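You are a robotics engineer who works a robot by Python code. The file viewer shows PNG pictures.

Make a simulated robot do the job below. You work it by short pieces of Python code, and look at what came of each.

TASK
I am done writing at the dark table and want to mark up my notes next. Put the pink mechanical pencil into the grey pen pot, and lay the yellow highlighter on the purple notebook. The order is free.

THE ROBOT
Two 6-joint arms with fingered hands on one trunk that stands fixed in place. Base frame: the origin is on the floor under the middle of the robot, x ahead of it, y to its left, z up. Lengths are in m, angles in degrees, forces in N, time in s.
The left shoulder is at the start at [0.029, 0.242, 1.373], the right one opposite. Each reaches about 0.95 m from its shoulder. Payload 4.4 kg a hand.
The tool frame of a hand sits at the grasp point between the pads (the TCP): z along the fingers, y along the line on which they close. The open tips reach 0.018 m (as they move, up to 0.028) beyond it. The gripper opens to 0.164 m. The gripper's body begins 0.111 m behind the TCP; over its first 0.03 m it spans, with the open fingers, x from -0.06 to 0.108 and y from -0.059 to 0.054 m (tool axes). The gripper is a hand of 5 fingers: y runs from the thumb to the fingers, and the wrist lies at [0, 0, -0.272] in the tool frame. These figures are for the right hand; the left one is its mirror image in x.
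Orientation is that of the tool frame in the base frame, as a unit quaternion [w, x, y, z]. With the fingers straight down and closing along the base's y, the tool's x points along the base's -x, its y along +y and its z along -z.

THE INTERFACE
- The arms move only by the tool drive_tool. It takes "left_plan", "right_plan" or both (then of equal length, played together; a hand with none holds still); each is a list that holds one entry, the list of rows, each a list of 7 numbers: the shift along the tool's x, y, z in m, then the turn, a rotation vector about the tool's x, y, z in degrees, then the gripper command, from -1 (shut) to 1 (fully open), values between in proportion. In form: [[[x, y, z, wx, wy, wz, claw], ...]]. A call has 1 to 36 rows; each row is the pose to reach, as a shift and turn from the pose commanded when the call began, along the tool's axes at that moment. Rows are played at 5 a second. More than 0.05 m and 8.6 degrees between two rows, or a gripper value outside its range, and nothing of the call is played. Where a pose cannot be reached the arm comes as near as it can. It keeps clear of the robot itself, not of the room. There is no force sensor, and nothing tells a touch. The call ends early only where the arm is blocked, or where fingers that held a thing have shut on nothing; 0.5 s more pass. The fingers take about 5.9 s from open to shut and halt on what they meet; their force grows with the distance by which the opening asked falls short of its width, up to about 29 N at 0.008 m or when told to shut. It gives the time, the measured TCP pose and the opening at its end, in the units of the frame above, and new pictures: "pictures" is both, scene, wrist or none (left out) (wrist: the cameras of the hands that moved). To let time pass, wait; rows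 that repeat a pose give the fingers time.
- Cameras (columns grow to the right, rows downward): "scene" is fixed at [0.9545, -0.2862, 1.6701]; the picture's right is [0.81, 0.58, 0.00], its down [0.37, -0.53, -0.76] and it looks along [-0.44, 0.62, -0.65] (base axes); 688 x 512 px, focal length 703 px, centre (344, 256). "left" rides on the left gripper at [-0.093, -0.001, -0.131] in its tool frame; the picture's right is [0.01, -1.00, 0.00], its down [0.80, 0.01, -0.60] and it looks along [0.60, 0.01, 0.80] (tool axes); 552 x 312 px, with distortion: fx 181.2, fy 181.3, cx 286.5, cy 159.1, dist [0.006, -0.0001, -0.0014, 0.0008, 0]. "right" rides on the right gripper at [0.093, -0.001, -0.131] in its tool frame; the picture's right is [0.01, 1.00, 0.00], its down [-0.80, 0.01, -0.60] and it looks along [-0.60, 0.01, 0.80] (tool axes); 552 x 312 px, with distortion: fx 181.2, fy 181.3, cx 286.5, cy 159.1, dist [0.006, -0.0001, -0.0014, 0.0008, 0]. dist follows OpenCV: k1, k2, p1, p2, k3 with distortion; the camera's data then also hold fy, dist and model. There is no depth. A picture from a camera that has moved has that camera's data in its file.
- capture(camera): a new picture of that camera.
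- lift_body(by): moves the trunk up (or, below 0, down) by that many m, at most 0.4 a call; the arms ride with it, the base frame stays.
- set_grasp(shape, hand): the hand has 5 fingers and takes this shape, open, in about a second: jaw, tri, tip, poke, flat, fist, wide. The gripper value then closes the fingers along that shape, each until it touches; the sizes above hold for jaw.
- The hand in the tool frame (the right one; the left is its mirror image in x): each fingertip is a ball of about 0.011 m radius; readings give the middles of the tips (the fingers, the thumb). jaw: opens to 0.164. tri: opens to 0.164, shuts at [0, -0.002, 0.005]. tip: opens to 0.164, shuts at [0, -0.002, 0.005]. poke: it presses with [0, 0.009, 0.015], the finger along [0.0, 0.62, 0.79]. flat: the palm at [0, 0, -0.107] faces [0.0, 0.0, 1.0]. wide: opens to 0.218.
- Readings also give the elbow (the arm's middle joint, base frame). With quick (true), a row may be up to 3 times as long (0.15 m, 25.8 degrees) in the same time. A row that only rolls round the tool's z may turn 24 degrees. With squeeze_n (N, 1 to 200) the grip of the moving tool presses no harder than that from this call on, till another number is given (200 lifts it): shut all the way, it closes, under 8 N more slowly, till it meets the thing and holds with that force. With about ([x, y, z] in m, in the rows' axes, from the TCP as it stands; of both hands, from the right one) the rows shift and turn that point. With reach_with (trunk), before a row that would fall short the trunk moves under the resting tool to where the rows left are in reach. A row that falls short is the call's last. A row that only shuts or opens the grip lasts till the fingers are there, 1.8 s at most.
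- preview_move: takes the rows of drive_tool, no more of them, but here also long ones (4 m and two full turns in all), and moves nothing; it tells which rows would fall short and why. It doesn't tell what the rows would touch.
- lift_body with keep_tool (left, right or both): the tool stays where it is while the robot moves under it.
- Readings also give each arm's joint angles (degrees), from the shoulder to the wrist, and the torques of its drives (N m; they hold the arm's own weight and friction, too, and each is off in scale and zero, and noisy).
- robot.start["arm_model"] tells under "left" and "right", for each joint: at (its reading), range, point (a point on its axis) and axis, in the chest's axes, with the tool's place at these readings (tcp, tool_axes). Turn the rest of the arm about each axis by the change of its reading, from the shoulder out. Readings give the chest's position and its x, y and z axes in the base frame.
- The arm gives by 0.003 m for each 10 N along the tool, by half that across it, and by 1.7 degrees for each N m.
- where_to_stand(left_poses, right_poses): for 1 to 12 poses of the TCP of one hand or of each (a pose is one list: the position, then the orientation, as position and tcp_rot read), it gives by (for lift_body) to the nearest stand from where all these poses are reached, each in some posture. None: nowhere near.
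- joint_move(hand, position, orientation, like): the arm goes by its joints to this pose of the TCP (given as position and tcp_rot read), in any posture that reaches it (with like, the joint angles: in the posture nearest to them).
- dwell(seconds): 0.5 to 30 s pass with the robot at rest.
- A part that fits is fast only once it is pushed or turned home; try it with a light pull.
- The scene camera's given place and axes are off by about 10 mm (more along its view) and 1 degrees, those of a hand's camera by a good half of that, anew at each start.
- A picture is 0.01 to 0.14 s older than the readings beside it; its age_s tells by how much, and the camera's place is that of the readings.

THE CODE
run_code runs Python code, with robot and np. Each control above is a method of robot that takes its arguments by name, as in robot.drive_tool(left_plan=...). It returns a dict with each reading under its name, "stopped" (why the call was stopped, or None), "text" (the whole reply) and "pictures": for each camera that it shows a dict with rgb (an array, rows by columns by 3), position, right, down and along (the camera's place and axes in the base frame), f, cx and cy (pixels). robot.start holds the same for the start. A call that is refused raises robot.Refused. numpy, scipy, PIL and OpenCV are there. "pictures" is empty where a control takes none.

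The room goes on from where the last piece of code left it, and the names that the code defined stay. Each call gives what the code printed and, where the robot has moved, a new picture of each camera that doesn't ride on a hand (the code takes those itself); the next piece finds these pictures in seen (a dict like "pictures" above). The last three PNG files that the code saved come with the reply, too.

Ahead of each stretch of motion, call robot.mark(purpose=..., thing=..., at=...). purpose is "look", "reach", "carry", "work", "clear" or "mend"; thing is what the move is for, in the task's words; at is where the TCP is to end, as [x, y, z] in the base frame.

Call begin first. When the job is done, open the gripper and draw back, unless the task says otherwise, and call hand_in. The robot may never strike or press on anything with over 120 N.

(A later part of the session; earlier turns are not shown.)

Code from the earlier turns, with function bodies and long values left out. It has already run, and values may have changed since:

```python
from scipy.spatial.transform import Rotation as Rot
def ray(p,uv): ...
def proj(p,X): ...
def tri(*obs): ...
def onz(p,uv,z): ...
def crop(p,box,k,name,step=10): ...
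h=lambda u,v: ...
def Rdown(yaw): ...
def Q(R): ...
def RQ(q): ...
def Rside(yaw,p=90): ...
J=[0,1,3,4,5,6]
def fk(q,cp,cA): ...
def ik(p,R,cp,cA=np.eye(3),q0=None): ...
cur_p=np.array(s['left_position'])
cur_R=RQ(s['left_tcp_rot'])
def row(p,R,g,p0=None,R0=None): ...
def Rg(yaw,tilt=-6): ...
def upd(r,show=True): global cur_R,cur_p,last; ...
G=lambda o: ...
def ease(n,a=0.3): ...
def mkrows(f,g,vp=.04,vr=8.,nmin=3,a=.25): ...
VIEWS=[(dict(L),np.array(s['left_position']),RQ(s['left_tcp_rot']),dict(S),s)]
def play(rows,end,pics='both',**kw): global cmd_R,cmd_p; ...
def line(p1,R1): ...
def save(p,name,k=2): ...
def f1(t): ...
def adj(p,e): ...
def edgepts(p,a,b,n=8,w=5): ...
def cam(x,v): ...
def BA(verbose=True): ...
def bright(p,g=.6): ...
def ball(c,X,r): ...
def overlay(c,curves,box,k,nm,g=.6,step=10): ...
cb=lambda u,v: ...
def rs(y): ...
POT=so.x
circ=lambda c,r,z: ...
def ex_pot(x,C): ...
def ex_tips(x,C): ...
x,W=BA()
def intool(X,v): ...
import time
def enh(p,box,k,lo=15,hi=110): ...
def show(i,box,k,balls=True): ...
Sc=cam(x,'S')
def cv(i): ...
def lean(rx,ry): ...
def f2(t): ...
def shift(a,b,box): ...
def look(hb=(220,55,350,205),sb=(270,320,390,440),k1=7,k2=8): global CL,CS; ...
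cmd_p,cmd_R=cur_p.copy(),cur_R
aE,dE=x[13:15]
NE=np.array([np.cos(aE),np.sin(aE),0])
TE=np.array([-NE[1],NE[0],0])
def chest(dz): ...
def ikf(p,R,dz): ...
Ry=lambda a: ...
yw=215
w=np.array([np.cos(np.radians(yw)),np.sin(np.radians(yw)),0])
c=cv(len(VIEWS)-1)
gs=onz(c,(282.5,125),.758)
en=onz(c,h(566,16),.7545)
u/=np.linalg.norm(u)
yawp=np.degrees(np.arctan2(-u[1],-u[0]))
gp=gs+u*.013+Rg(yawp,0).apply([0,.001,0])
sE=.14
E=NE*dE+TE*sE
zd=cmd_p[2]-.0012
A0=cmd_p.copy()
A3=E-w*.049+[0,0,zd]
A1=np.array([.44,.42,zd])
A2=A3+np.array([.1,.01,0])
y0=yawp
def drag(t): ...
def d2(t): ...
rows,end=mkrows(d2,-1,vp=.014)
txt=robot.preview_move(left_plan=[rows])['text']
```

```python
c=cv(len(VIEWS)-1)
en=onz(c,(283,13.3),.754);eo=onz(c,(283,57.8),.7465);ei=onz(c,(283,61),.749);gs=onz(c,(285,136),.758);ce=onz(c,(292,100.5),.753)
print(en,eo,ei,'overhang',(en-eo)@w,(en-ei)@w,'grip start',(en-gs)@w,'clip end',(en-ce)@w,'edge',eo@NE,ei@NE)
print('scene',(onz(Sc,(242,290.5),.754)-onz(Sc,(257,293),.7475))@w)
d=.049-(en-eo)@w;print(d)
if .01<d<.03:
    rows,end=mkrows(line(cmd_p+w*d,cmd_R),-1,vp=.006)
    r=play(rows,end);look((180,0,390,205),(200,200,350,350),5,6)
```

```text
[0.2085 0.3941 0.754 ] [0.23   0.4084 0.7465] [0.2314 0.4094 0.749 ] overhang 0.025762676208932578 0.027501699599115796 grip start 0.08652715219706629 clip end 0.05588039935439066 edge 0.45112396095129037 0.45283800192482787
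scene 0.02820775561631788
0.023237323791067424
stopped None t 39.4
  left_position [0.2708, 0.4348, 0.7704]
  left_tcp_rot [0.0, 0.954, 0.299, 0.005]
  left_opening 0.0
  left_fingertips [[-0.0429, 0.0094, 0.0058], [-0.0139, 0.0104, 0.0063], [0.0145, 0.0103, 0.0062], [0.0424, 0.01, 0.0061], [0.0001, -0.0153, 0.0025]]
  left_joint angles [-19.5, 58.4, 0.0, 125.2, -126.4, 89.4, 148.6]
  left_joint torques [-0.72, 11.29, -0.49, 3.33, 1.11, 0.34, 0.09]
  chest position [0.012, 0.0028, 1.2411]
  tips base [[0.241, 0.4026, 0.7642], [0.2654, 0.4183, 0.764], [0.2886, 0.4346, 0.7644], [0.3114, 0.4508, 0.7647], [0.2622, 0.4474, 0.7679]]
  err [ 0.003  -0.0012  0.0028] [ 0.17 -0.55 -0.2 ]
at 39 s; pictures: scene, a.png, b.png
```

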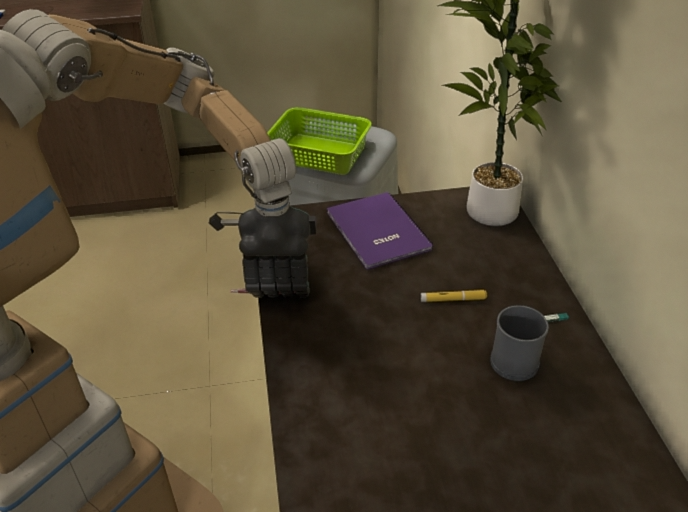

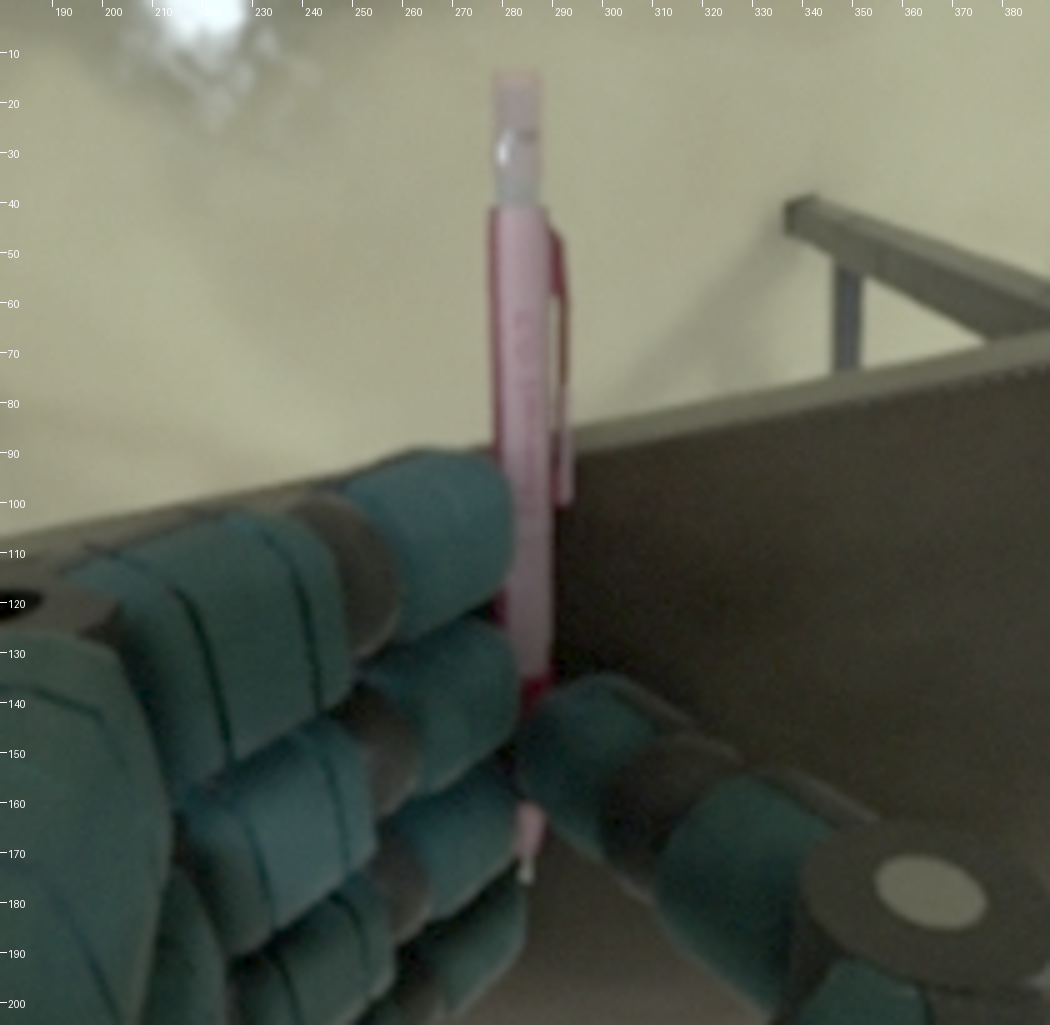

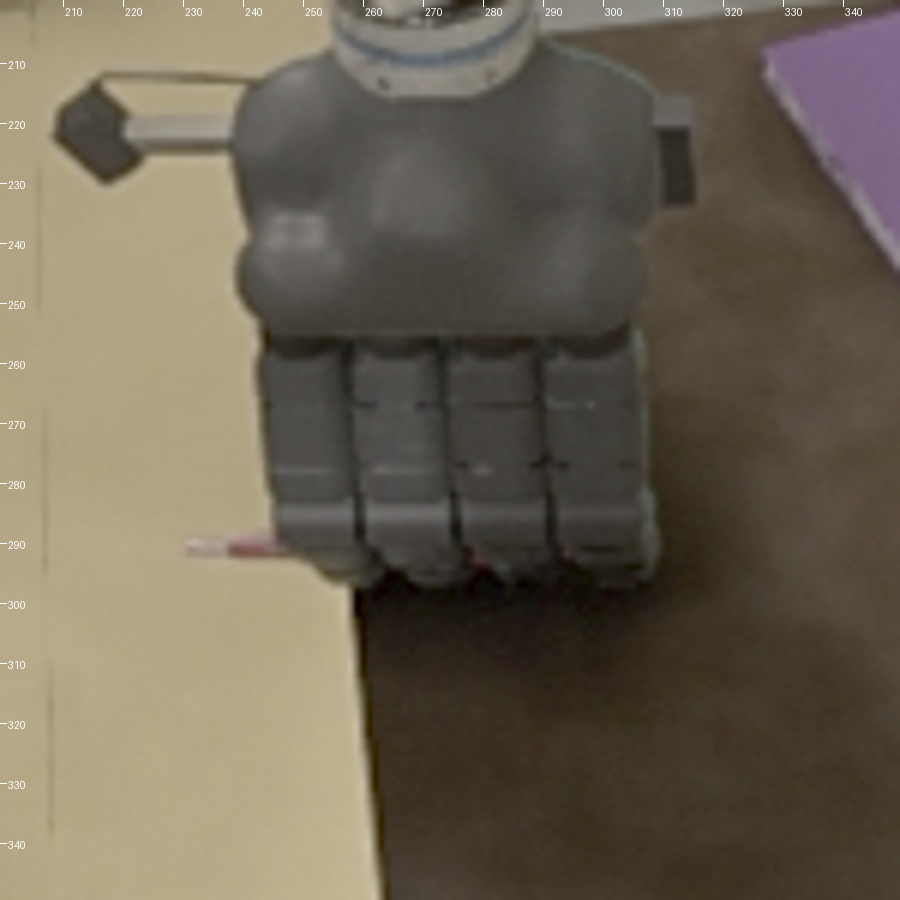

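```python
end=(cmd_p+[.0018,.0005,.0015],cmd_R);rw=row(end[0],end[1],G(.012),cmd_p,cmd_R)
r=play([rw]*4,end);time.sleep(1)
look((180,0,390,205),(200,200,350,350),5,6)
```

```text
stopped None t 40.7
  left_position [0.2704, 0.4343, 0.77]
  left_tcp_rot [0.001, 0.954, 0.3, 0.002]
  left_opening 0.0153
  left_fingertips [[-0.0428, 0.0185, 0.0064], [-0.0147, 0.0184, 0.0062], [0.0143, 0.0187, 0.0065], [0.0433, 0.0177, 0.0054], [-0.0004, -0.0211, 0.0034]]
  left_joint angles [-19.4, 58.5, 0.0, 125.0, -125.9, 89.3, 148.6]
  left_joint torques [2.2, 12.76, -0.36, 3.51, -0.21, 0.22, 0.01]
  chest position [0.0122, 0.0027, 1.241]
  tips base [[0.2459, 0.3946, 0.7635], [0.2689, 0.4108, 0.7638], [0.2929, 0.4271, 0.7636], [0.3161, 0.4446, 0.7648], [0.258, 0.4514, 0.7665]]
  err [ 0.0008 -0.0022  0.0009] [-0.04 -0.25 -0.09]
at 41 s; pictures: scene, a.png, b.png
```

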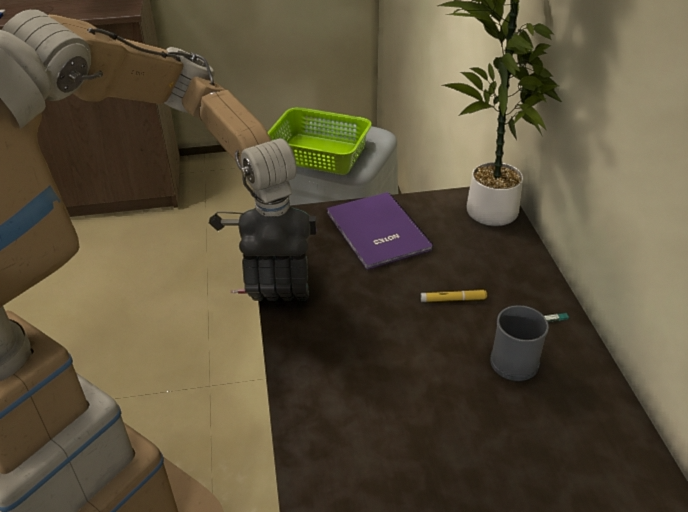

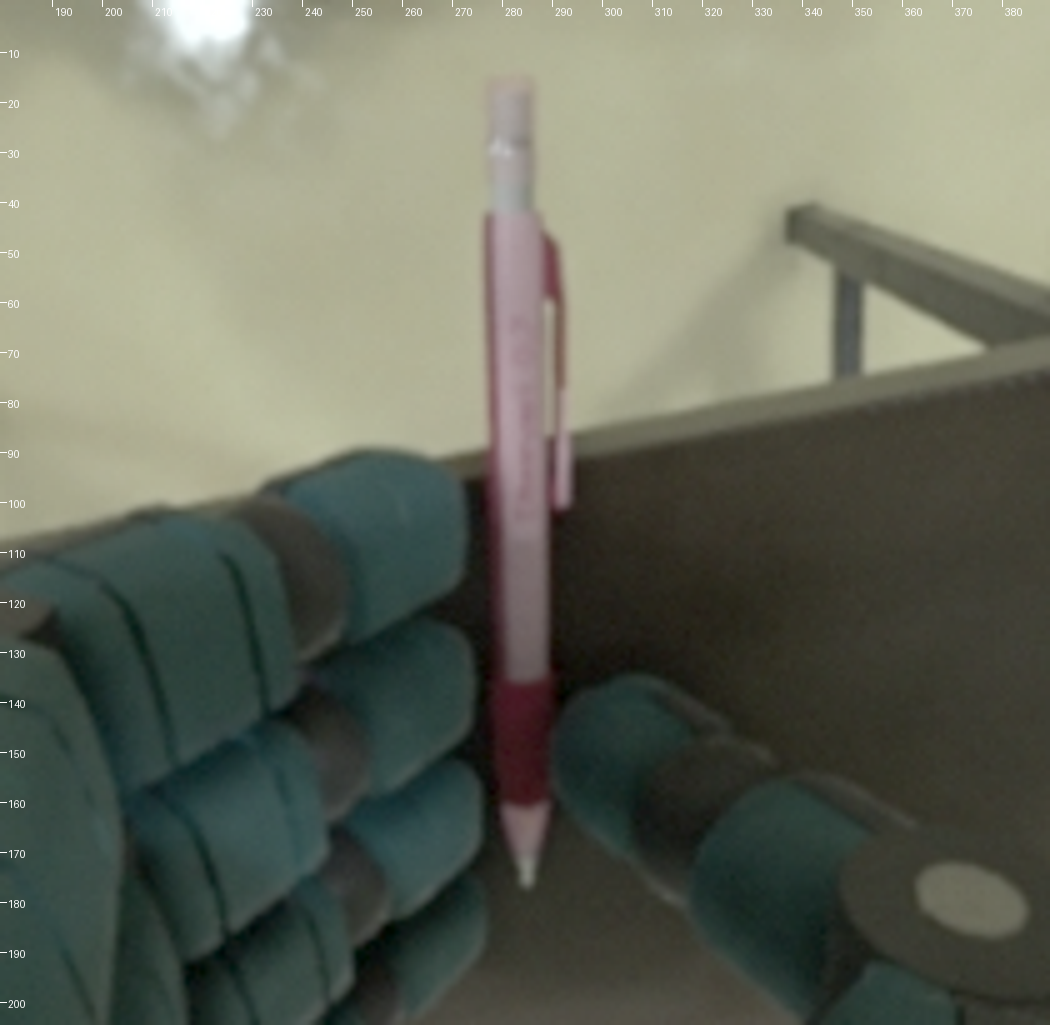

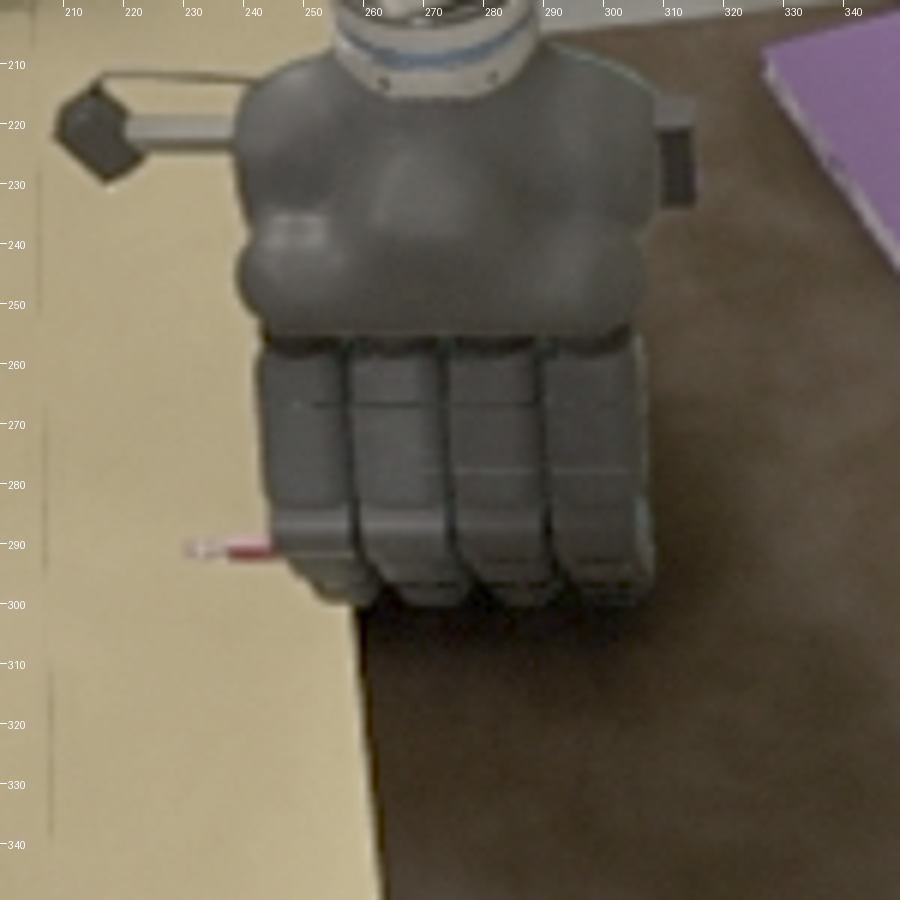

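```python
c=adj(CL,x[6:12])
en=onz(c,(281.8,14.8),.753);tp=onz(c,(285,177.5),.753);ei=onz(c,(284,92.3),.748)
w=en-tp;w[2]=0;print(np.linalg.norm(w));w/=np.linalg.norm(w);yw=np.degrees(np.arctan2(w[1],w[0]))%360
print(en,tp,yw,(en-ei)@w)
RE=Rg(yw,0)*Ry(15)
PE=en-w*.0235-RE.apply([0,0,.0068])+RE.apply([0,-.0012,0]);print(PE)
off=np.array([-.001,-.0015,.001])
pa=cmd_p.copy();pb=PE-off+[0,0,.013];Ra=cmd_R;wv=(Ra.inv()*RE).as_rotvec()
def f3(t):
    a1=pa+[0,0,.016];a2=pb+[0,0,.008]-w*.02
    p=(1-t)**3*pa+3*t*(1-t)**2*a1+3*t*t*(1-t)*a2+t**3*pb
    return p,Ra*Rot.from_rotvec(wv*t*t*(3-2*t))
rows,end=mkrows(f3,G(.032),vp=.014)
txt=robot.preview_move(left_plan=[rows])['text'];print(len(rows),txt)
robot.mark(purpose='reach',thing='pink mechanical pencil',at=[float(v) for v in PE])
if 'every row' in txt:
    r=play(rows,end);look((210,70,360,230),(190,220,320,330),6,8)
```

```text
0.14159283856040342
[0.1904 0.3803 0.753 ] [0.3061 0.4619 0.753 ] 215.17501265925196 0.05009950057790986
[0.2075 0.3938 0.7596]
10 every row is in reach
left fingertips at the last pose, as now bent (base frame): [[0.186, 0.357, 0.753], [0.209, 0.374, 0.761], [0.231, 0.389, 0.768], [0.254, 0.405, 0.776], [0.197, 0.413, 0.767]]
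stopped None t 43.0
  left_position [0.2086, 0.3962, 0.7706]
  left_tcp_rot [-0.04, 0.946, 0.297, 0.122]
  left_opening 0.0315
  left_fingertips [[-0.0427, 0.0271, 0.0072], [-0.0139, 0.0273, 0.0068], [0.0137, 0.0272, 0.0064], [0.0435, 0.0269, 0.0069], [0.0002, -0.0297, 0.0038]]
  left_joint angles [-37.2, 41.8, 0.0, 143.2, -157.1, 87.1, 147.3]
  left_joint torques [-2.39, 8.95, -0.54, 6.76, -0.38, -0.53, 0.12]
  chest position [0.0109, 0.0011, 1.2399]
  tips base [[0.1917, 0.3515, 0.7527], [0.2146, 0.3671, 0.7604], [0.2364, 0.3824, 0.7678], [0.2599, 0.3992, 0.7749], [0.1926, 0.4212, 0.7671]]
  err [ 0.0001  0.0009 -0.001 ] [ 0.01  0.31 -0.29]
at 43 s; pictures: scene, a.png, b.png
```

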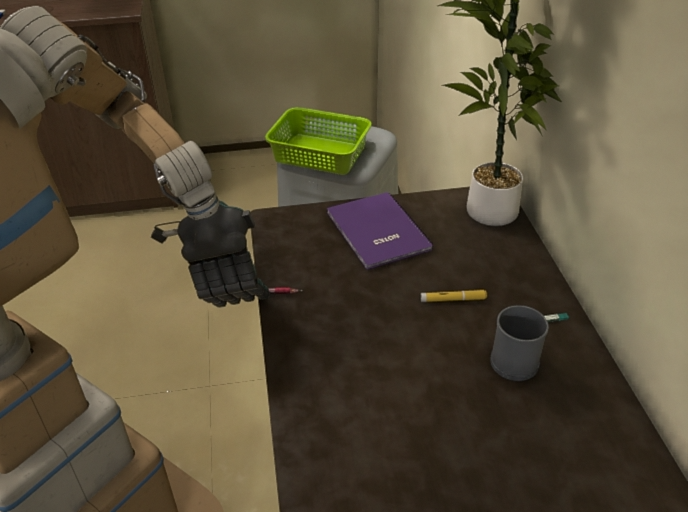

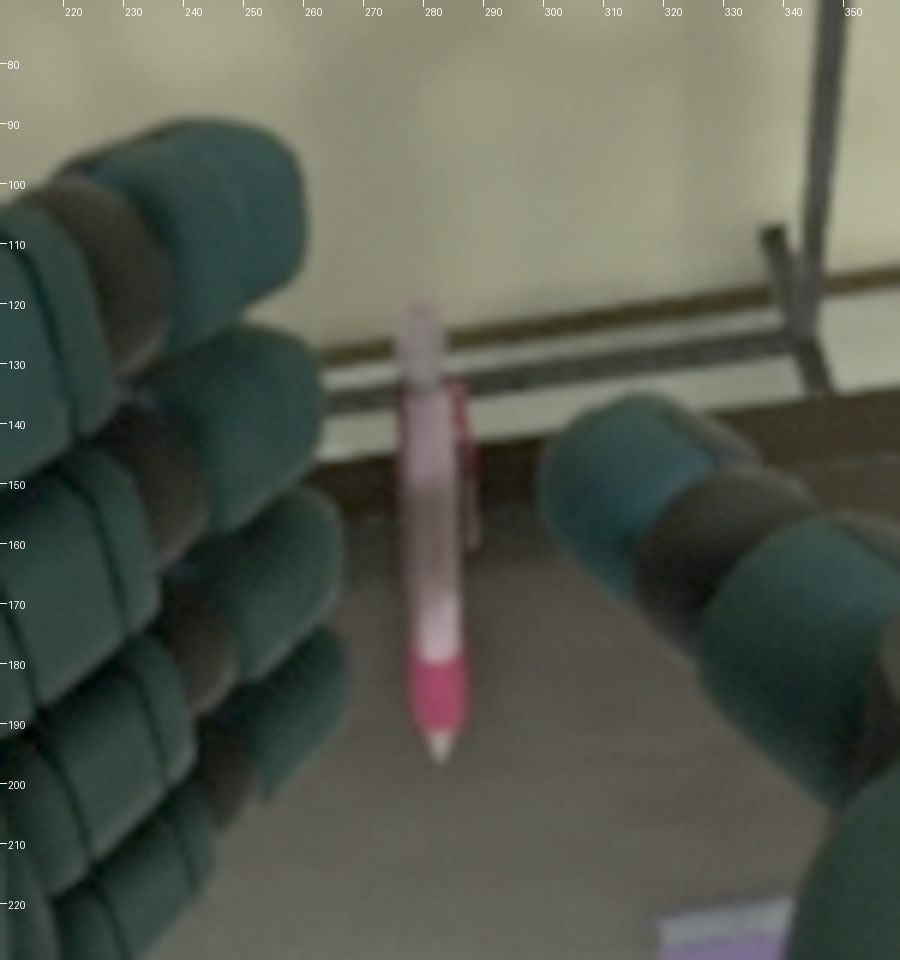

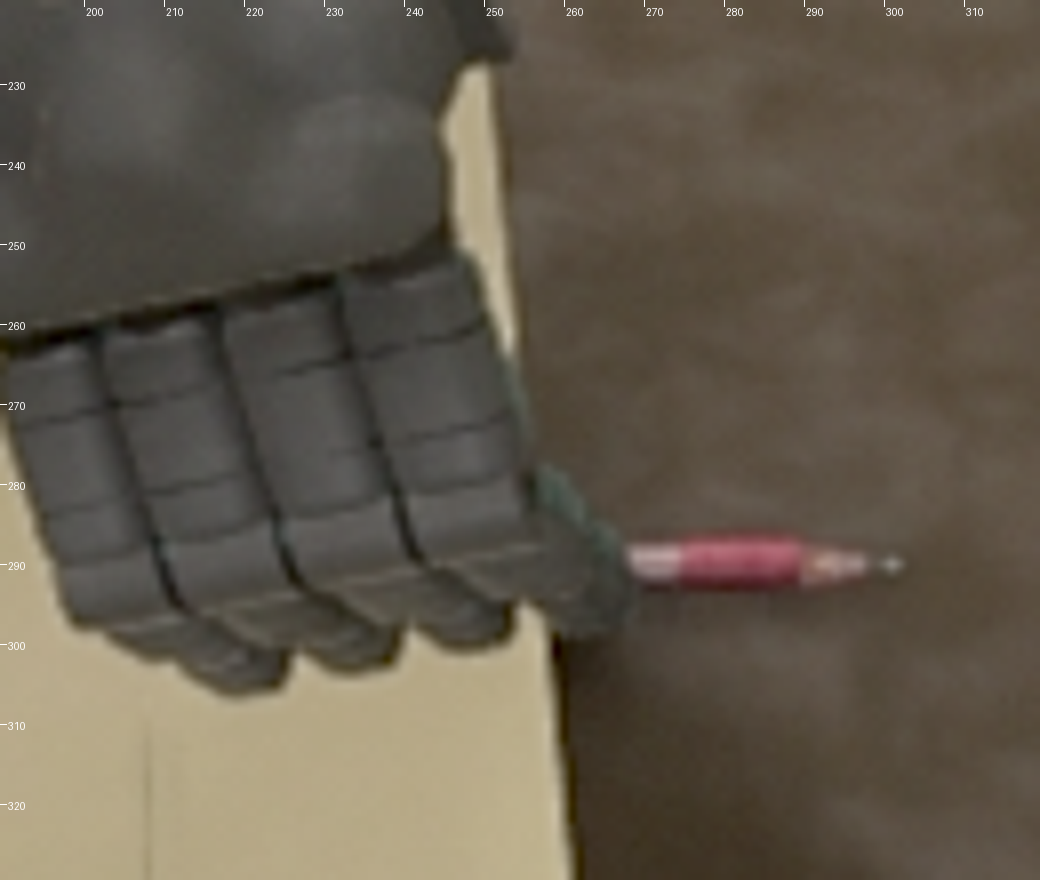

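```python
c=adj(CL,x[6:12]);cprev=cv(len(VIEWS)-2)
T_=lambda X:cur_R.inv().apply(X-cur_p)
for a,b in(((279.3,122),(281.8,14.8)),((282.3,179.7),(283.8,136)),((282.6,197),(285,177.5))):
    X,e=tri((c,a),(cprev,b));print(X,T_(X),T_(onz(c,a,.753)))
print(tri((c,(282.6,197)),(cprev,(285,177.5)),(Sc,(302.8,290))))
ed=onz(c,(300,152.5),.748);tb=cur_R.apply(last['left_fingertips'])+cur_p;print('outside',ed@NE-tb@NE)
rows,end=mkrows(line(cmd_p+[0,0,-.0108],cmd_R),G(.024),nmin=4)
r=play(rows,end);look((210,70,360,230),(190,220,320,330),6,8)
```

```text
[0.1905 0.3802 0.7538] [-0.0275  0.0029  0.0101] [-0.027   0.0031  0.0111]
[0.2614 0.4301 0.7566] [0.0571 0.0025 0.0295] [0.0617 0.0026 0.0345]
[0.3079 0.4623 0.7512] [0.1104 0.0027 0.0492] [0.1072 0.0033 0.0464]
(array([0.3055, 0.4609, 0.7534]), [np.float64(0.0011449294163723464), np.float64(0.00072512589520951), np.float64(0.00047717263444693915)])
outside [ 0.0688  0.0415  0.0153 -0.0133  0.0189]
stopped None t 44.3
  left_position [0.2082, 0.3965, 0.7598]
  left_tcp_rot [-0.04, 0.946, 0.298, 0.122]
  left_opening 0.0239
  left_fingertips [[-0.0436, 0.024, 0.0059], [-0.0143, 0.0251, 0.006], [0.0139, 0.0233, 0.0064], [0.0434, 0.0238, 0.0062], [0.0001, -0.0264, 0.003]]
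  left_joint angles [-37.3, 39.5, 0.0, 141.7, -158.4, 86.3, 145.1]
  left_joint torques [-3.18, 8.91, -0.43, 7.05, -0.47, -0.41, 0.04]
  chest position [0.0109, 0.0011, 1.2399]
  tips base [[0.1886, 0.3536, 0.7429], [0.2125, 0.3689, 0.7503], [0.2339, 0.3861, 0.7571], [0.2575, 0.402, 0.7648], [0.1938, 0.4186, 0.757]]
  err [-0.0003  0.0012 -0.001 ] [-0.    0.3  -0.18]
at 44 s; pictures: scene, a.png, b.png
```

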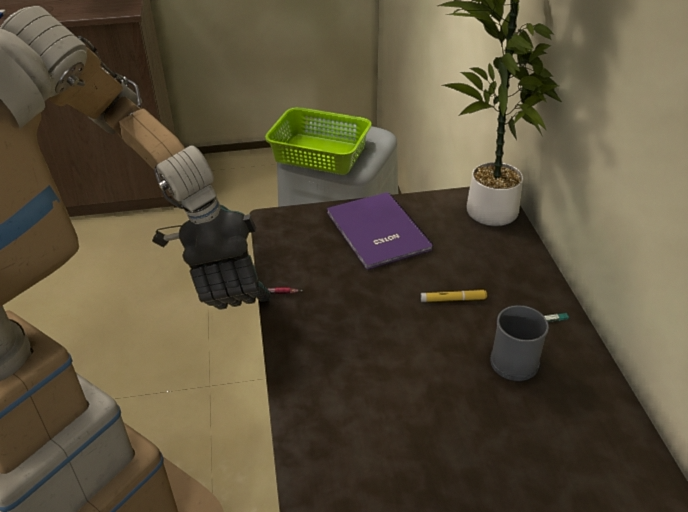

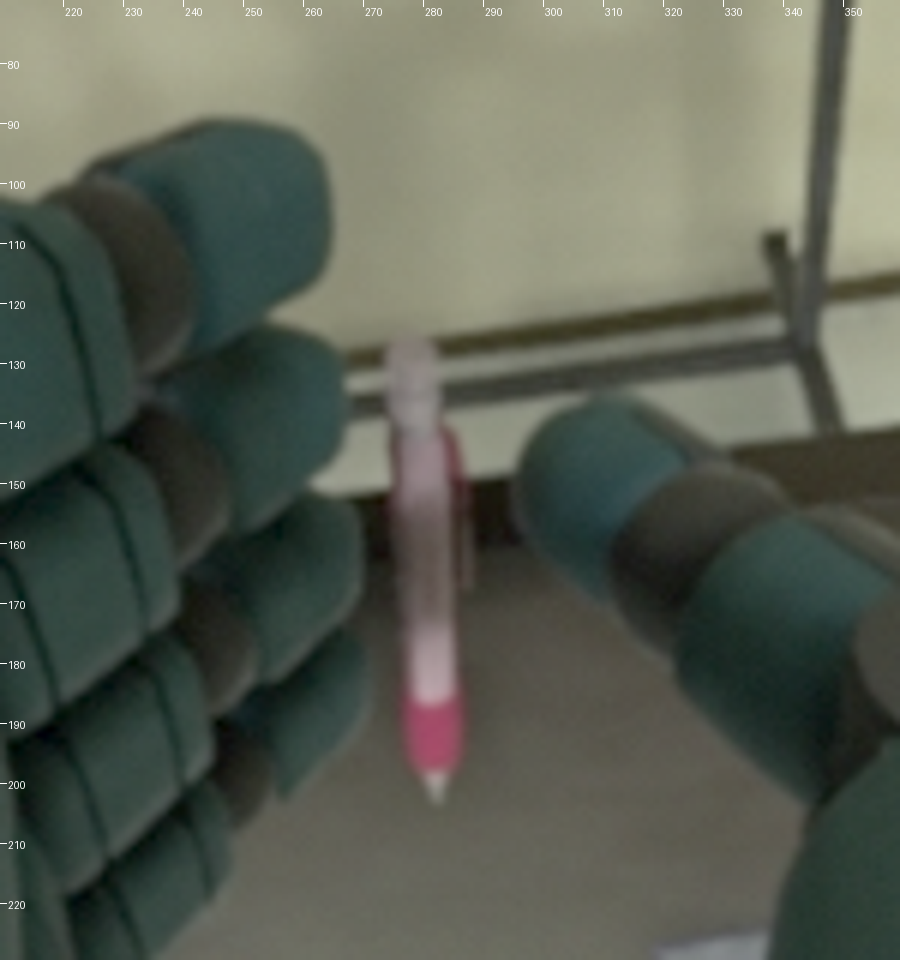

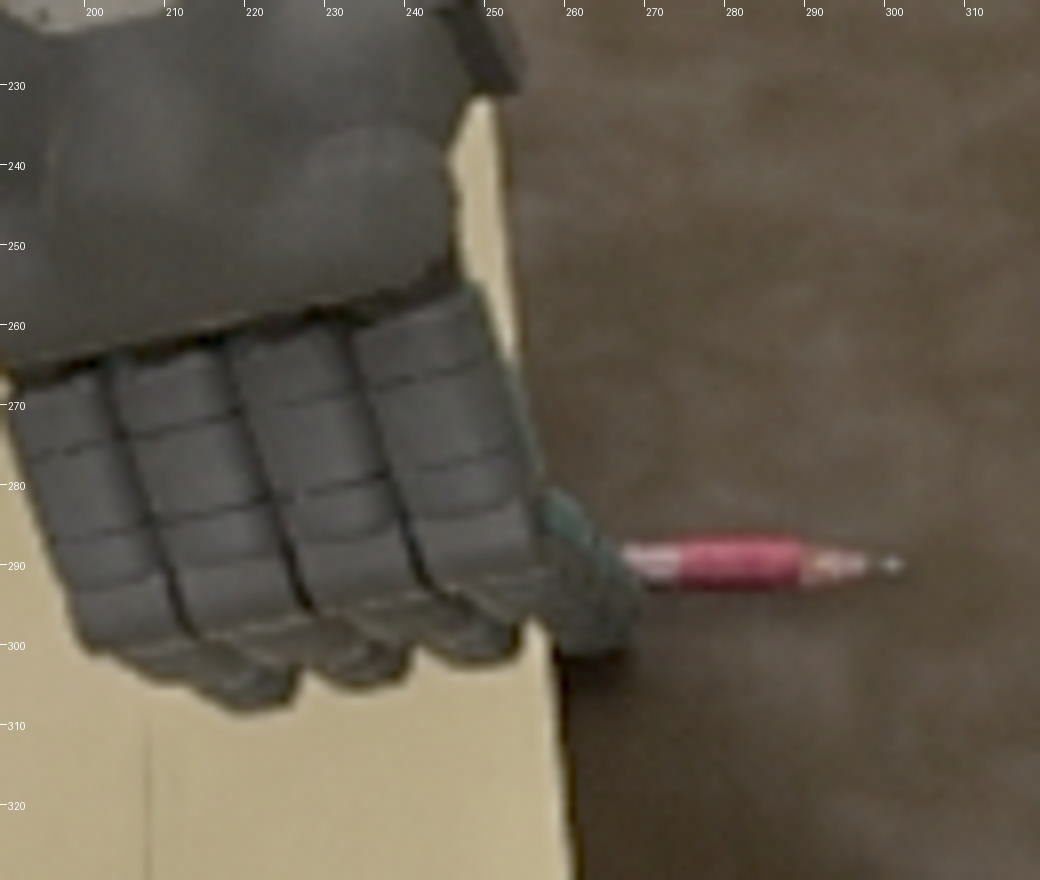

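```python
end=(cmd_p+w*.0007+cmd_R.apply([0,.001,0]),cmd_R);rw=row(end[0],end[1],-1,cmd_p,cmd_R)
r=play([rw[:6]+[G(.02)]]+[rw]*4,end,squeeze_n=12);time.sleep(.8)
look((210,70,360,230),(190,220,320,330),6,8)
```

```text
stopped None t 47.4
  left_position [0.2079, 0.3956, 0.7585]
  left_tcp_rot [-0.041, 0.946, 0.298, 0.122]
  left_opening 0.0112
  left_fingertips [[-0.0431, 0.0151, 0.0057], [-0.0144, 0.0145, 0.0065], [0.0143, 0.0148, 0.0061], [0.0439, 0.0151, 0.0056], [0.0, -0.0166, 0.0018]]
  left_joint angles [-37.2, 38.7, 0.0, 141.8, -158.8, 86.6, 144.6]
  left_joint torques [-2.32, 7.94, -0.57, 6.79, -0.41, -0.37, 0.07]
  chest position [0.0108, 0.001, 1.2399]
  tips base [[0.1836, 0.3602, 0.7419], [0.2061, 0.3767, 0.7485], [0.229, 0.3923, 0.7562], [0.2525, 0.4084, 0.7642], [0.1987, 0.4095, 0.7568]]
  err [-0.0006  0.0015 -0.0023] [ 0.1   0.34 -0.17]
at 47 s; pictures: scene, a.png, b.png
```

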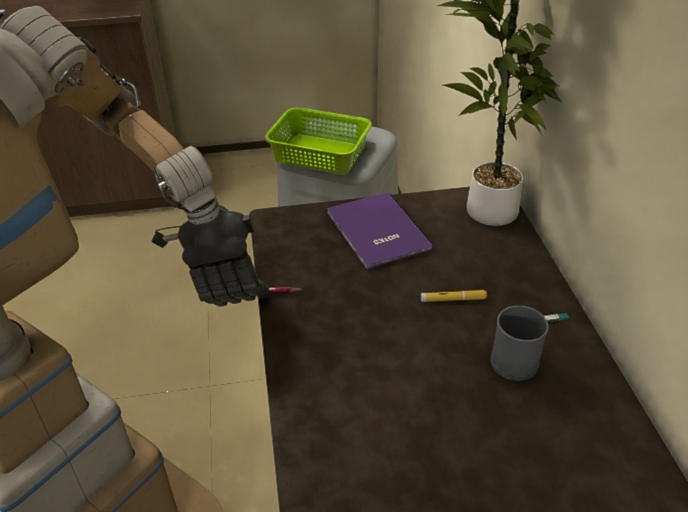

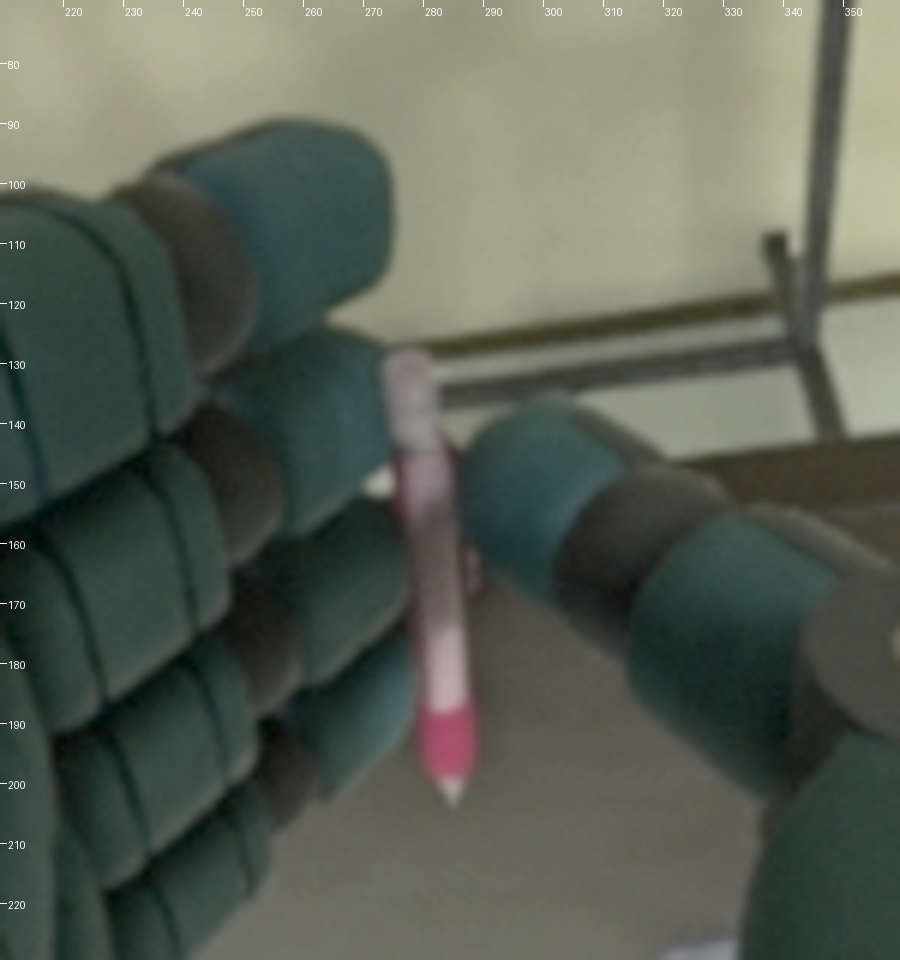

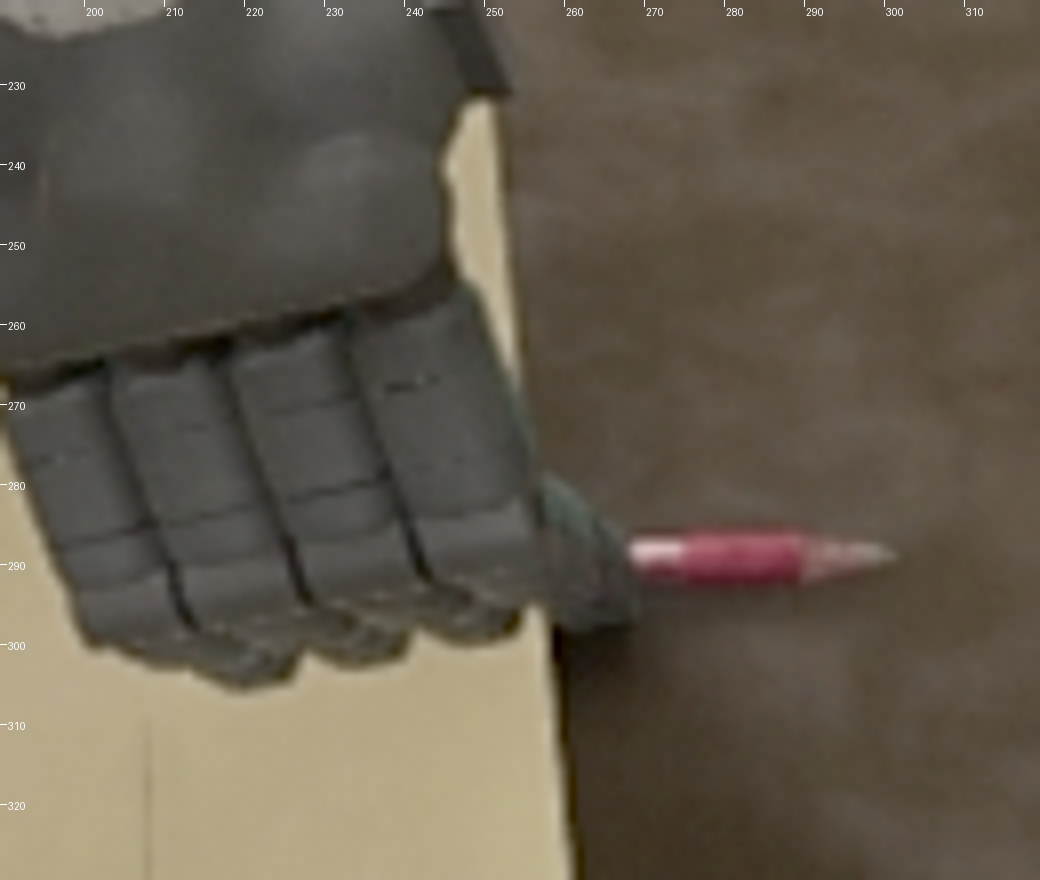

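```python
def bez(a,b,c_,d): return lambda t:(1-t)**3*a+3*t*(1-t)**2*b+3*t*t*(1-t)*c_+t**3*d
pa=cmd_p.copy();B=bez(pa,pa+[0,0,.02],pa-w*.012+[0,0,.028],pa-w*.10+[0,0,.042]);Ra=cmd_R
print([(round(float((pa-B(t))@w),3),round(float(B(t)[2]-pa[2]),3)) for t in np.linspace(0,1,11)])
rows,end=mkrows(lambda t:(B(t),Ra),-1,vp=.022,nmin=10)
txt=robot.preview_move(left_plan=[rows])['text'];print(len(rows),txt)
robot.mark(purpose='carry',thing='pink mechanical pencil',at=[0.712,0.529,0.89])
if 'every row' in txt:
    r=play(rows,end);time.sleep(.3);look((210,70,360,230),(240,210,380,320),6,8)
```

```text
[(0.0, 0.0), (0.0, 0.006), (0.002, 0.011), (0.005, 0.015), (0.01, 0.019), (0.017, 0.023), (0.027, 0.027), (0.04, 0.031), (0.056, 0.034), (0.076, 0.038), (0.1, 0.042)]
12 every row is in reach
left fingertips at the last pose, as now bent (base frame): [[0.266, 0.416, 0.785], [0.289, 0.432, 0.792], [0.311, 0.448, 0.8], [0.334, 0.464, 0.807], [0.281, 0.466, 0.8]]
stopped None t 50.2
  left_position [0.2913, 0.4512, 0.8017]
  left_tcp_rot [-0.038, 0.945, 0.3, 0.126]
  left_opening 0.0095
  left_fingertips [[-0.0423, 0.0142, 0.0057], [-0.0144, 0.0137, 0.0059], [0.0136, 0.0142, 0.0063], [0.0428, 0.0142, 0.0059], [-0.0004, -0.0151, 0.0023]]
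  left_joint angles [-25.7, 64.7, 0.0, 134.2, -138.2, 80.2, 158.5]
  left_joint torques [2.51, 12.69, -0.67, 4.78, -0.59, -0.32, 0.03]
  chest position [0.0117, 0.0023, 1.2403]
  tips base [[0.2674, 0.4169, 0.7852], [0.2891, 0.4329, 0.7923], [0.3116, 0.4481, 0.7992], [0.3345, 0.4643, 0.8072], [0.2828, 0.4637, 0.7993]]
  err [ 0.0011 -0.0005 -0.0011] [-0.11 -0.22  0.02]
at 50 s; pictures: scene, a.png, b.png
```

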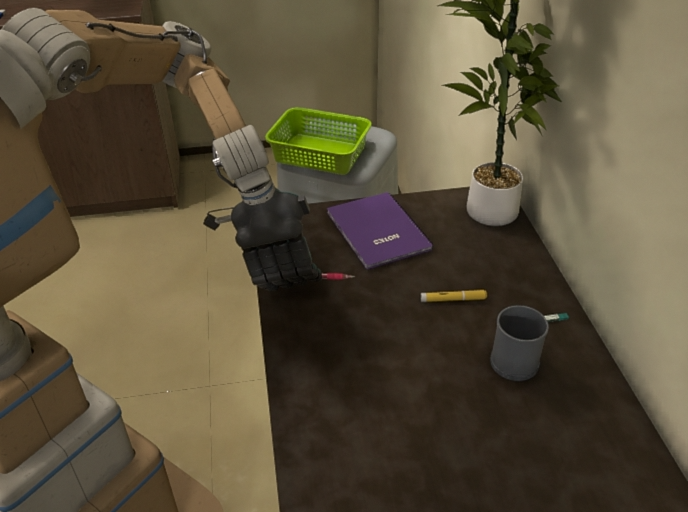

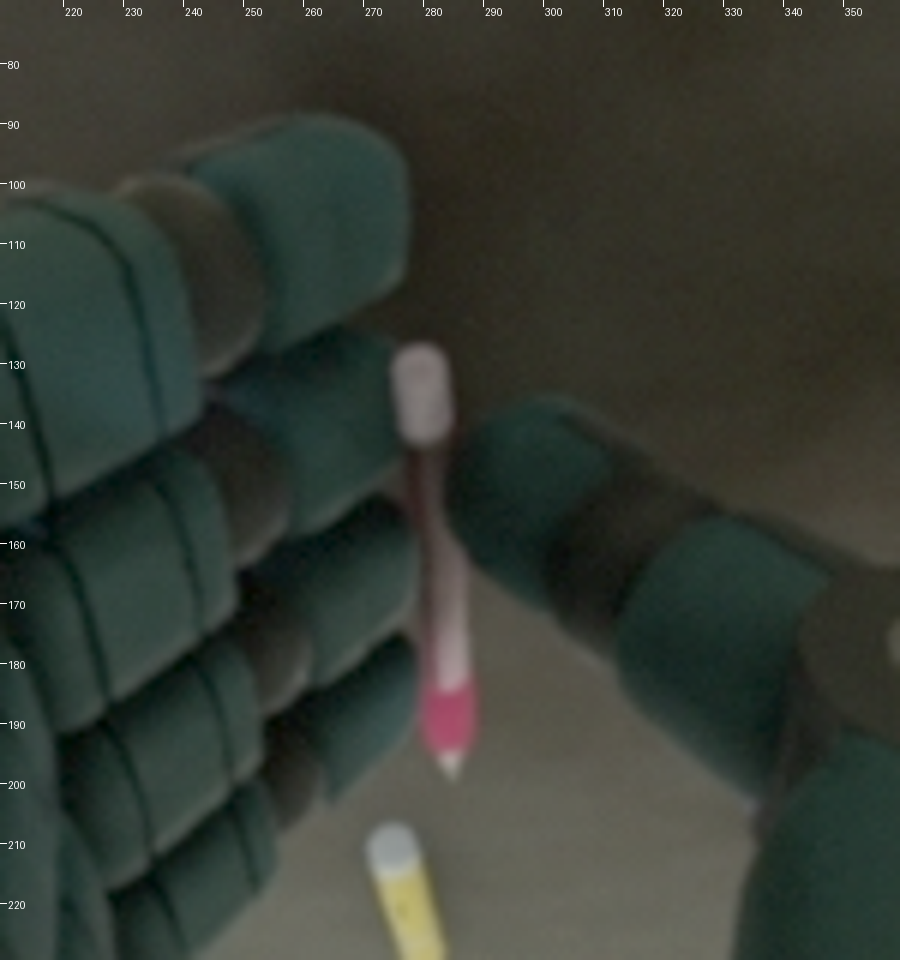

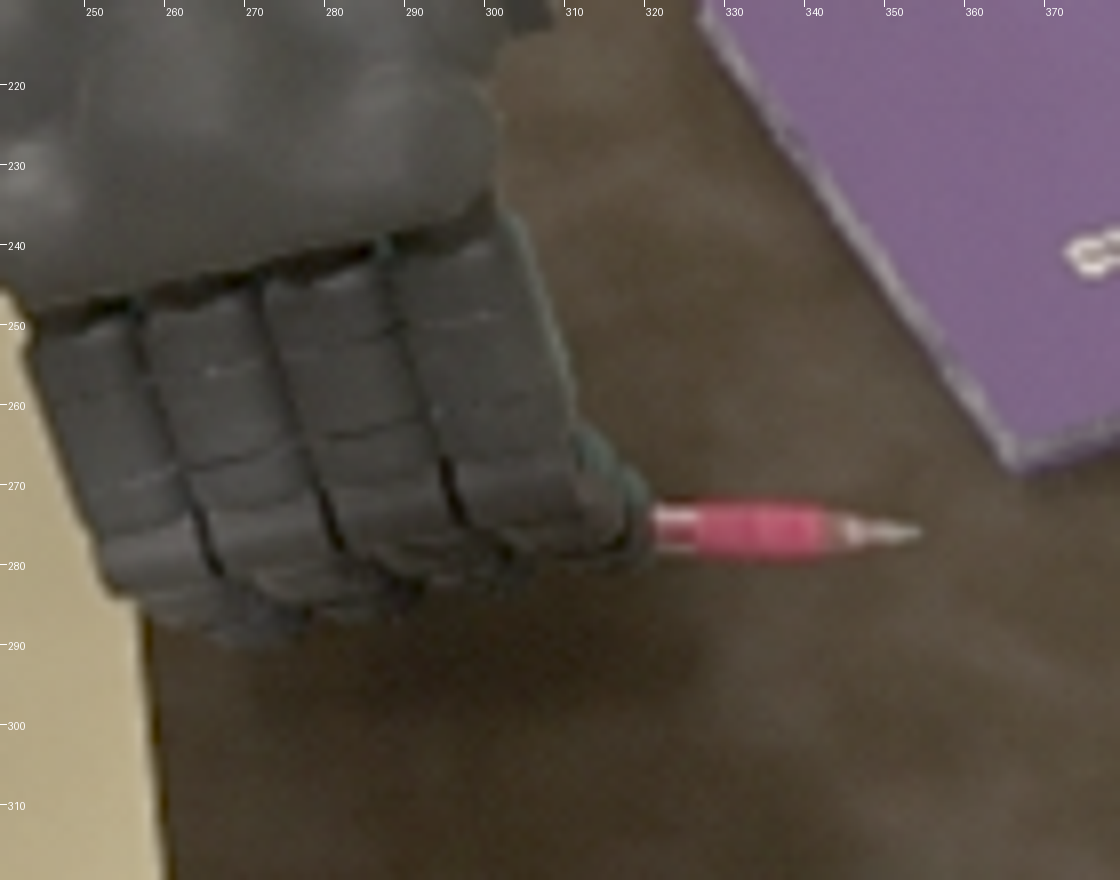

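```python
c=adj(CL,x[6:12])
X,e=tri((c,(284.7,200)),(Sc,(354.6,276)));tipT=T_(X);print(tipT,e)
X,e=tri((c,(284.5,184.2)),(Sc,(326.6,273.5)));print(T_(X),e)
o,d=ray(c,(279.5,129.5));ss=np.linspace(.1,.19,200);cand=np.array([T_(o+d*s_) for s_ in ss]);endT=cand[np.argmin(abs(np.linalg.norm(cand-tipT,axis=1)-.1405))];print(endT)
dT=(tipT-endT)/np.linalg.norm(tipT-endT);print(dT,np.degrees(np.arcsin(dT[2])))
def handpts(op=0.):
    out=[]
    for xx in(-.043,-.0143,.0143,.043):
        a=np.array([xx,.014+op,.006]);b=np.array([xx,.053+op*.6,-.043]);c_=np.array([xx,.04,-.11])
        out+=[np.r_[a+(b-a)*t,.0135+.002*t] for t in np.linspace(0,1,9)]+[np.r_[b+(c_-b)*t,.017+.003*t] for t in np.linspace(0,1,7)]
        out+=[np.r_[a+[0,.003,.008],.008]]
    a=np.array([0,-.015-op,.002]);b=np.array([0,-.058-op*.6,-.052]);c_=np.array([0,-.035,-.13])
    out+=[np.r_[a+(b-a)*t,.016+.003*t] for t in np.linspace(0,1,8)]+[np.r_[b+(c_-b)*t,.02] for t in np.linspace(0,1,6)]
    out+=[np.r_[.04,yy,zz,.026] for yy in(-.03,0,.03) for zz in(-.13,-.16)]+[np.r_[.065,0,-.13,.016]]
    return np.array(out)
HP=np.r_[handpts(0),handpts(.01)]
PC=POT[:2].copy();ZR=.847;RR=.0398
def clear(p,R):
    X=R.apply(HP[:,:3])+p;rho=np.linalg.norm(X[:,:2]-PC,axis=1)
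    dh=np.hypot(rho-RR,np.maximum(0,X[:,2]-ZR))-HP[:,3]-.0015
    ts=np.linspace(0,1,30);Y=R.apply(endT+np.outer(ts,tipT-endT))+p;rho=np.linalg.norm(Y[:,:2]-PC,axis=1)
    dp=np.where(Y[:,2]>ZR,np.hypot(rho-RR,Y[:,2]-ZR),RR-rho)-np.interp(ts,[0,.42,.45,.83,1],[.009,.009,.005,.006,.001])-.0015
    return dh.min(),dp.min(),Y[-1]
from scipy.optimize import minimize
CH=chest(-.13)
def pose(q6):
    q=np.zeros(7);q[J]=q6;return fk(q,*CH)
for name,q0,b7 in(('pos',[30,48,40,-55,45,160],(90,164)),('neg',[18,40,67,-114,20,-119],(-164,0))):
    best=None
    for k in range(8):
        rng=np.random.default_rng(k)
        def cost(q6):
            p,R,_=pose(q6);dh,dp,tp=clear(p,R);tl=np.degrees(np.arccos(-R.apply(dT)[2]))
            return 1000*(tp[2]+30*max(0,.008-dh)**1.3+30*max(0,.005-dp)**1.3+3*max(0,np.linalg.norm(tp[:2]-PC)-.03)+.002*max(0,tl-25))
        bnd=[(-60,160),(-20,140),(30,140),(-158,158),(15,110),b7]
        R0=Rside(-20 if name=='pos' else 0,60)*Rot.from_euler('z',15,degrees=True);p0_=np.r_[PC,.80]-R0.apply(tipT)
        qq=ikf(p0_,R0,-.13)[0][J]
        if name=='pos':qq[5]%=360
        qq=np.clip(qq+rng.normal(0,2,6),[b[0] for b in bnd],[b[1] for b in bnd])
        so=minimize(cost,qq,method='Nelder-Mead',bounds=bnd,options=dict(maxfev=1500,xatol=.02,fatol=.02,adaptive=True))
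        if best is None or so.fun<best.fun:best=so
    p,R,pts=pose(best.x);print(name,best.fun,best.x.round(0),p,clear(p,R),'dir',R.apply(dT),'z',R.apply([0,0,1]),'wrist',pts[5]);globals()['Q'+name]=best.x
```

```text
[ 0.1094 -0.0007  0.0422] [np.float64(0.000541118535163562), np.float64(0.0005411185351633167)]
[ 0.0598 -0.0015  0.0235] [np.float64(3.159390841947197e-05), np.float64(3.1593908419464964e-05)]
[-0.0247  0.0012 -0.0002]
[ 0.9532 -0.0132  0.302 ] 17.57552773631457
pos 770.6294503282382 [ 36.  48.  36. -80.  67. 164.] [0.7008 0.4972 0.8786] (np.float64(0.007996454142513817), np.float64(0.004999092019475397), array([0.716 , 0.5404, 0.7706])) dir [ 0.0834  0.4085 -0.9089] z [ 0.6598 -0.5455 -0.5169] wrist [0.5213 0.6455 1.0191]
neg 770.5947903710753 [  20.   40.   79. -143.   41. -109.] [0.7263 0.4984 0.8795] (np.float64(0.007996876113784461), np.float64(0.004998910617056497), array([0.7061, 0.537 , 0.7706])) dir [-0.2332  0.3258 -0.9162] z [ 0.8472  0.0448 -0.5293] wrist [0.4958 0.4863 1.0234]
at 50 s; pictures: none, as the robot has not moved
```

```python
c0=cam(x,0)
for a in((888,168),(918,227),(925,145),(1027,280)):
    for b in((177,186),(146,283),(42,281)):
        X,e=tri((Sc,h(*a)),(c0,h(*b)))
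        if e[0]<.004:print(a,b,X,round(e[0],4))
bnd=[(-60,160),(-20,140),(30,140),(-158,158),(15,110),(90,164)]
qb=Qpos.copy()
def cost(qa):
    tot=0
    for t in np.linspace(0,.9,10):
        p,R,_=pose(qa+(qb-qa)*t);dh,dp,tp=clear(p,R)
        tot+=max(0,.008+.02*(1-t)-dp)**2*1e4+max(0,.008-dh)**2*1e5
        if t==0: tot+=(tp[2]-.875)**2*1e5
    return tot+1e-4*np.sum((qa-qb)**2)
so=minimize(cost,qb+[0,5,18,-15,0,-1],method='L-BFGS-B',bounds=bnd);qa=so.x;print(so.fun,qa.round(0))
for t in np.linspace(0,1,11):
    p,R,pts=pose(qa+(qb-qa)*t);print(round(t,1),p,np.round(clear(p,R)[:2],4),clear(p,R)[2],R.apply(dT).round(2),pts[5].round(2))
qn=ikf(cmd_p,cmd_R,-.13)[0][J];print(qn)
for t in np.linspace(0,1,11):
    p,R,pts=pose(qn+(qa-qn)*t);print(round(t,1),p,np.round(clear(p,R)[:2],4),clear(p,R)[2],pts[5].round(2))
```

```text
(888, 168) (177, 186) [0.4876 0.6153 1.1705] 0.0003
(888, 168) (146, 283) [0.3988 0.7815 1.0752] 0.0037
(918, 227) (177, 186) [0.4518 0.7497 1.0456] 0.0025
(925, 145) (42, 281) [0.3827 0.8924 1.0484] 0.0022
0.018450586352372154 [ 38.  54.  41. -74.  76. 164.]
0.0 [0.6914 0.4998 0.9816] [0.094 0.036] [0.7215 0.5382 0.875 ] [ 0.22  0.37 -0.9 ] [0.52 0.67 1.1 ]
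0.1 [0.6932 0.4999 0.9715] [0.0848 0.0288] [0.7219 0.5388 0.8647] [ 0.2   0.38 -0.9 ] [0.52 0.67 1.1 ]
0.2 [0.6947 0.4999 0.9613] [0.0756 0.024 ] [0.722  0.5392 0.8543] [ 0.19  0.38 -0.91] [0.52 0.67 1.09]
0.3 [0.6961 0.4998 0.9511] [0.0667 0.0227] [0.7219 0.5397 0.8439] [ 0.18  0.38 -0.91] [0.52 0.67 1.08]
0.4 [0.6974 0.4997 0.9409] [0.0578 0.0226] [0.7216 0.54   0.8335] [ 0.16  0.39 -0.91] [0.52 0.66 1.07]
0.5 [0.6984 0.4994 0.9306] [0.0483 0.0227] [0.7212 0.5402 0.823 ] [ 0.15  0.39 -0.91] [0.52 0.66 1.06]
0.6 [0.6993 0.4991 0.9202] [0.0394 0.0229] [0.7205 0.5404 0.8126] [ 0.14  0.39 -0.91] [0.52 0.66 1.05]
0.7 [0.6999 0.4988 0.9098] [0.0309 0.0226] [0.7197 0.5405 0.8021] [ 0.12  0.4  -0.91] [0.52 0.65 1.04]
0.8 [0.7004 0.4983 0.8994] [0.0235 0.0164] [0.7186 0.5406 0.7916] [ 0.11  0.4  -0.91] [0.52 0.65 1.04]
0.9 [0.7007 0.4978 0.889 ] [0.016  0.0098] [0.7174 0.5405 0.7811] [ 0.1   0.4  -0.91] [0.52 0.65 1.03]
1.0 [0.7008 0.4972 0.8786] [0.008 0.005] [0.716  0.5404 0.7706] [ 0.08  0.41 -0.91] [0.52 0.65 1.02]
[ -26.0603   66.7169  134.1234 -136.787    79.3113  159.4486]
0.0 [0.2902 0.4517 0.8028] [ 0.3206 -0.421 ] [0.3851 0.5194 0.7903] [0.23 0.41 1.07]
0.1 [0.3262 0.4746 0.7936] [ 0.2735 -0.3798] [0.4116 0.5529 0.7755] [0.27 0.45 1.06]
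0.2 [0.3641 0.4919 0.7905] [ 0.2293 -0.3376] [0.439  0.5785 0.7653] [0.31 0.48 1.06]
0.3 [0.4038 0.5038 0.7934] [ 0.1877 -0.2943] [0.4679 0.5959 0.7595] [0.35 0.51 1.06]
0.4 [0.4451 0.5107 0.8024] [ 0.1491 -0.25  ] [0.4988 0.6051 0.7582] [0.38 0.55 1.07]
0.5 [0.4876 0.5135 0.8177] [ 0.1144 -0.2052] [0.5321 0.6066 0.762 ] [0.41 0.58 1.07]
0.6 [0.5307 0.5131 0.8393] [ 0.0865 -0.1606] [0.5678 0.6013 0.7716] [0.44 0.6  1.08]
0.7 [0.5736 0.5105 0.867 ] [ 0.0545 -0.1001] [0.6054 0.5905 0.7874] [0.46 0.63 1.09]
0.8 [0.6153 0.5069 0.9006] [ 0.0306 -0.0473] [0.6443 0.5754 0.8099] [0.48 0.65 1.09]
0.9 [0.6549 0.503  0.9391] [ 0.0503 -0.0037] [0.6834 0.5575 0.8392] [0.5  0.66 1.1 ]
1.0 [0.6914 0.4998 0.9816] [0.094 0.036] [0.7215 0.5382 0.875 ] [0.52 0.67 1.1 ]
at 50 s; pictures: none, as the robot has not moved
```

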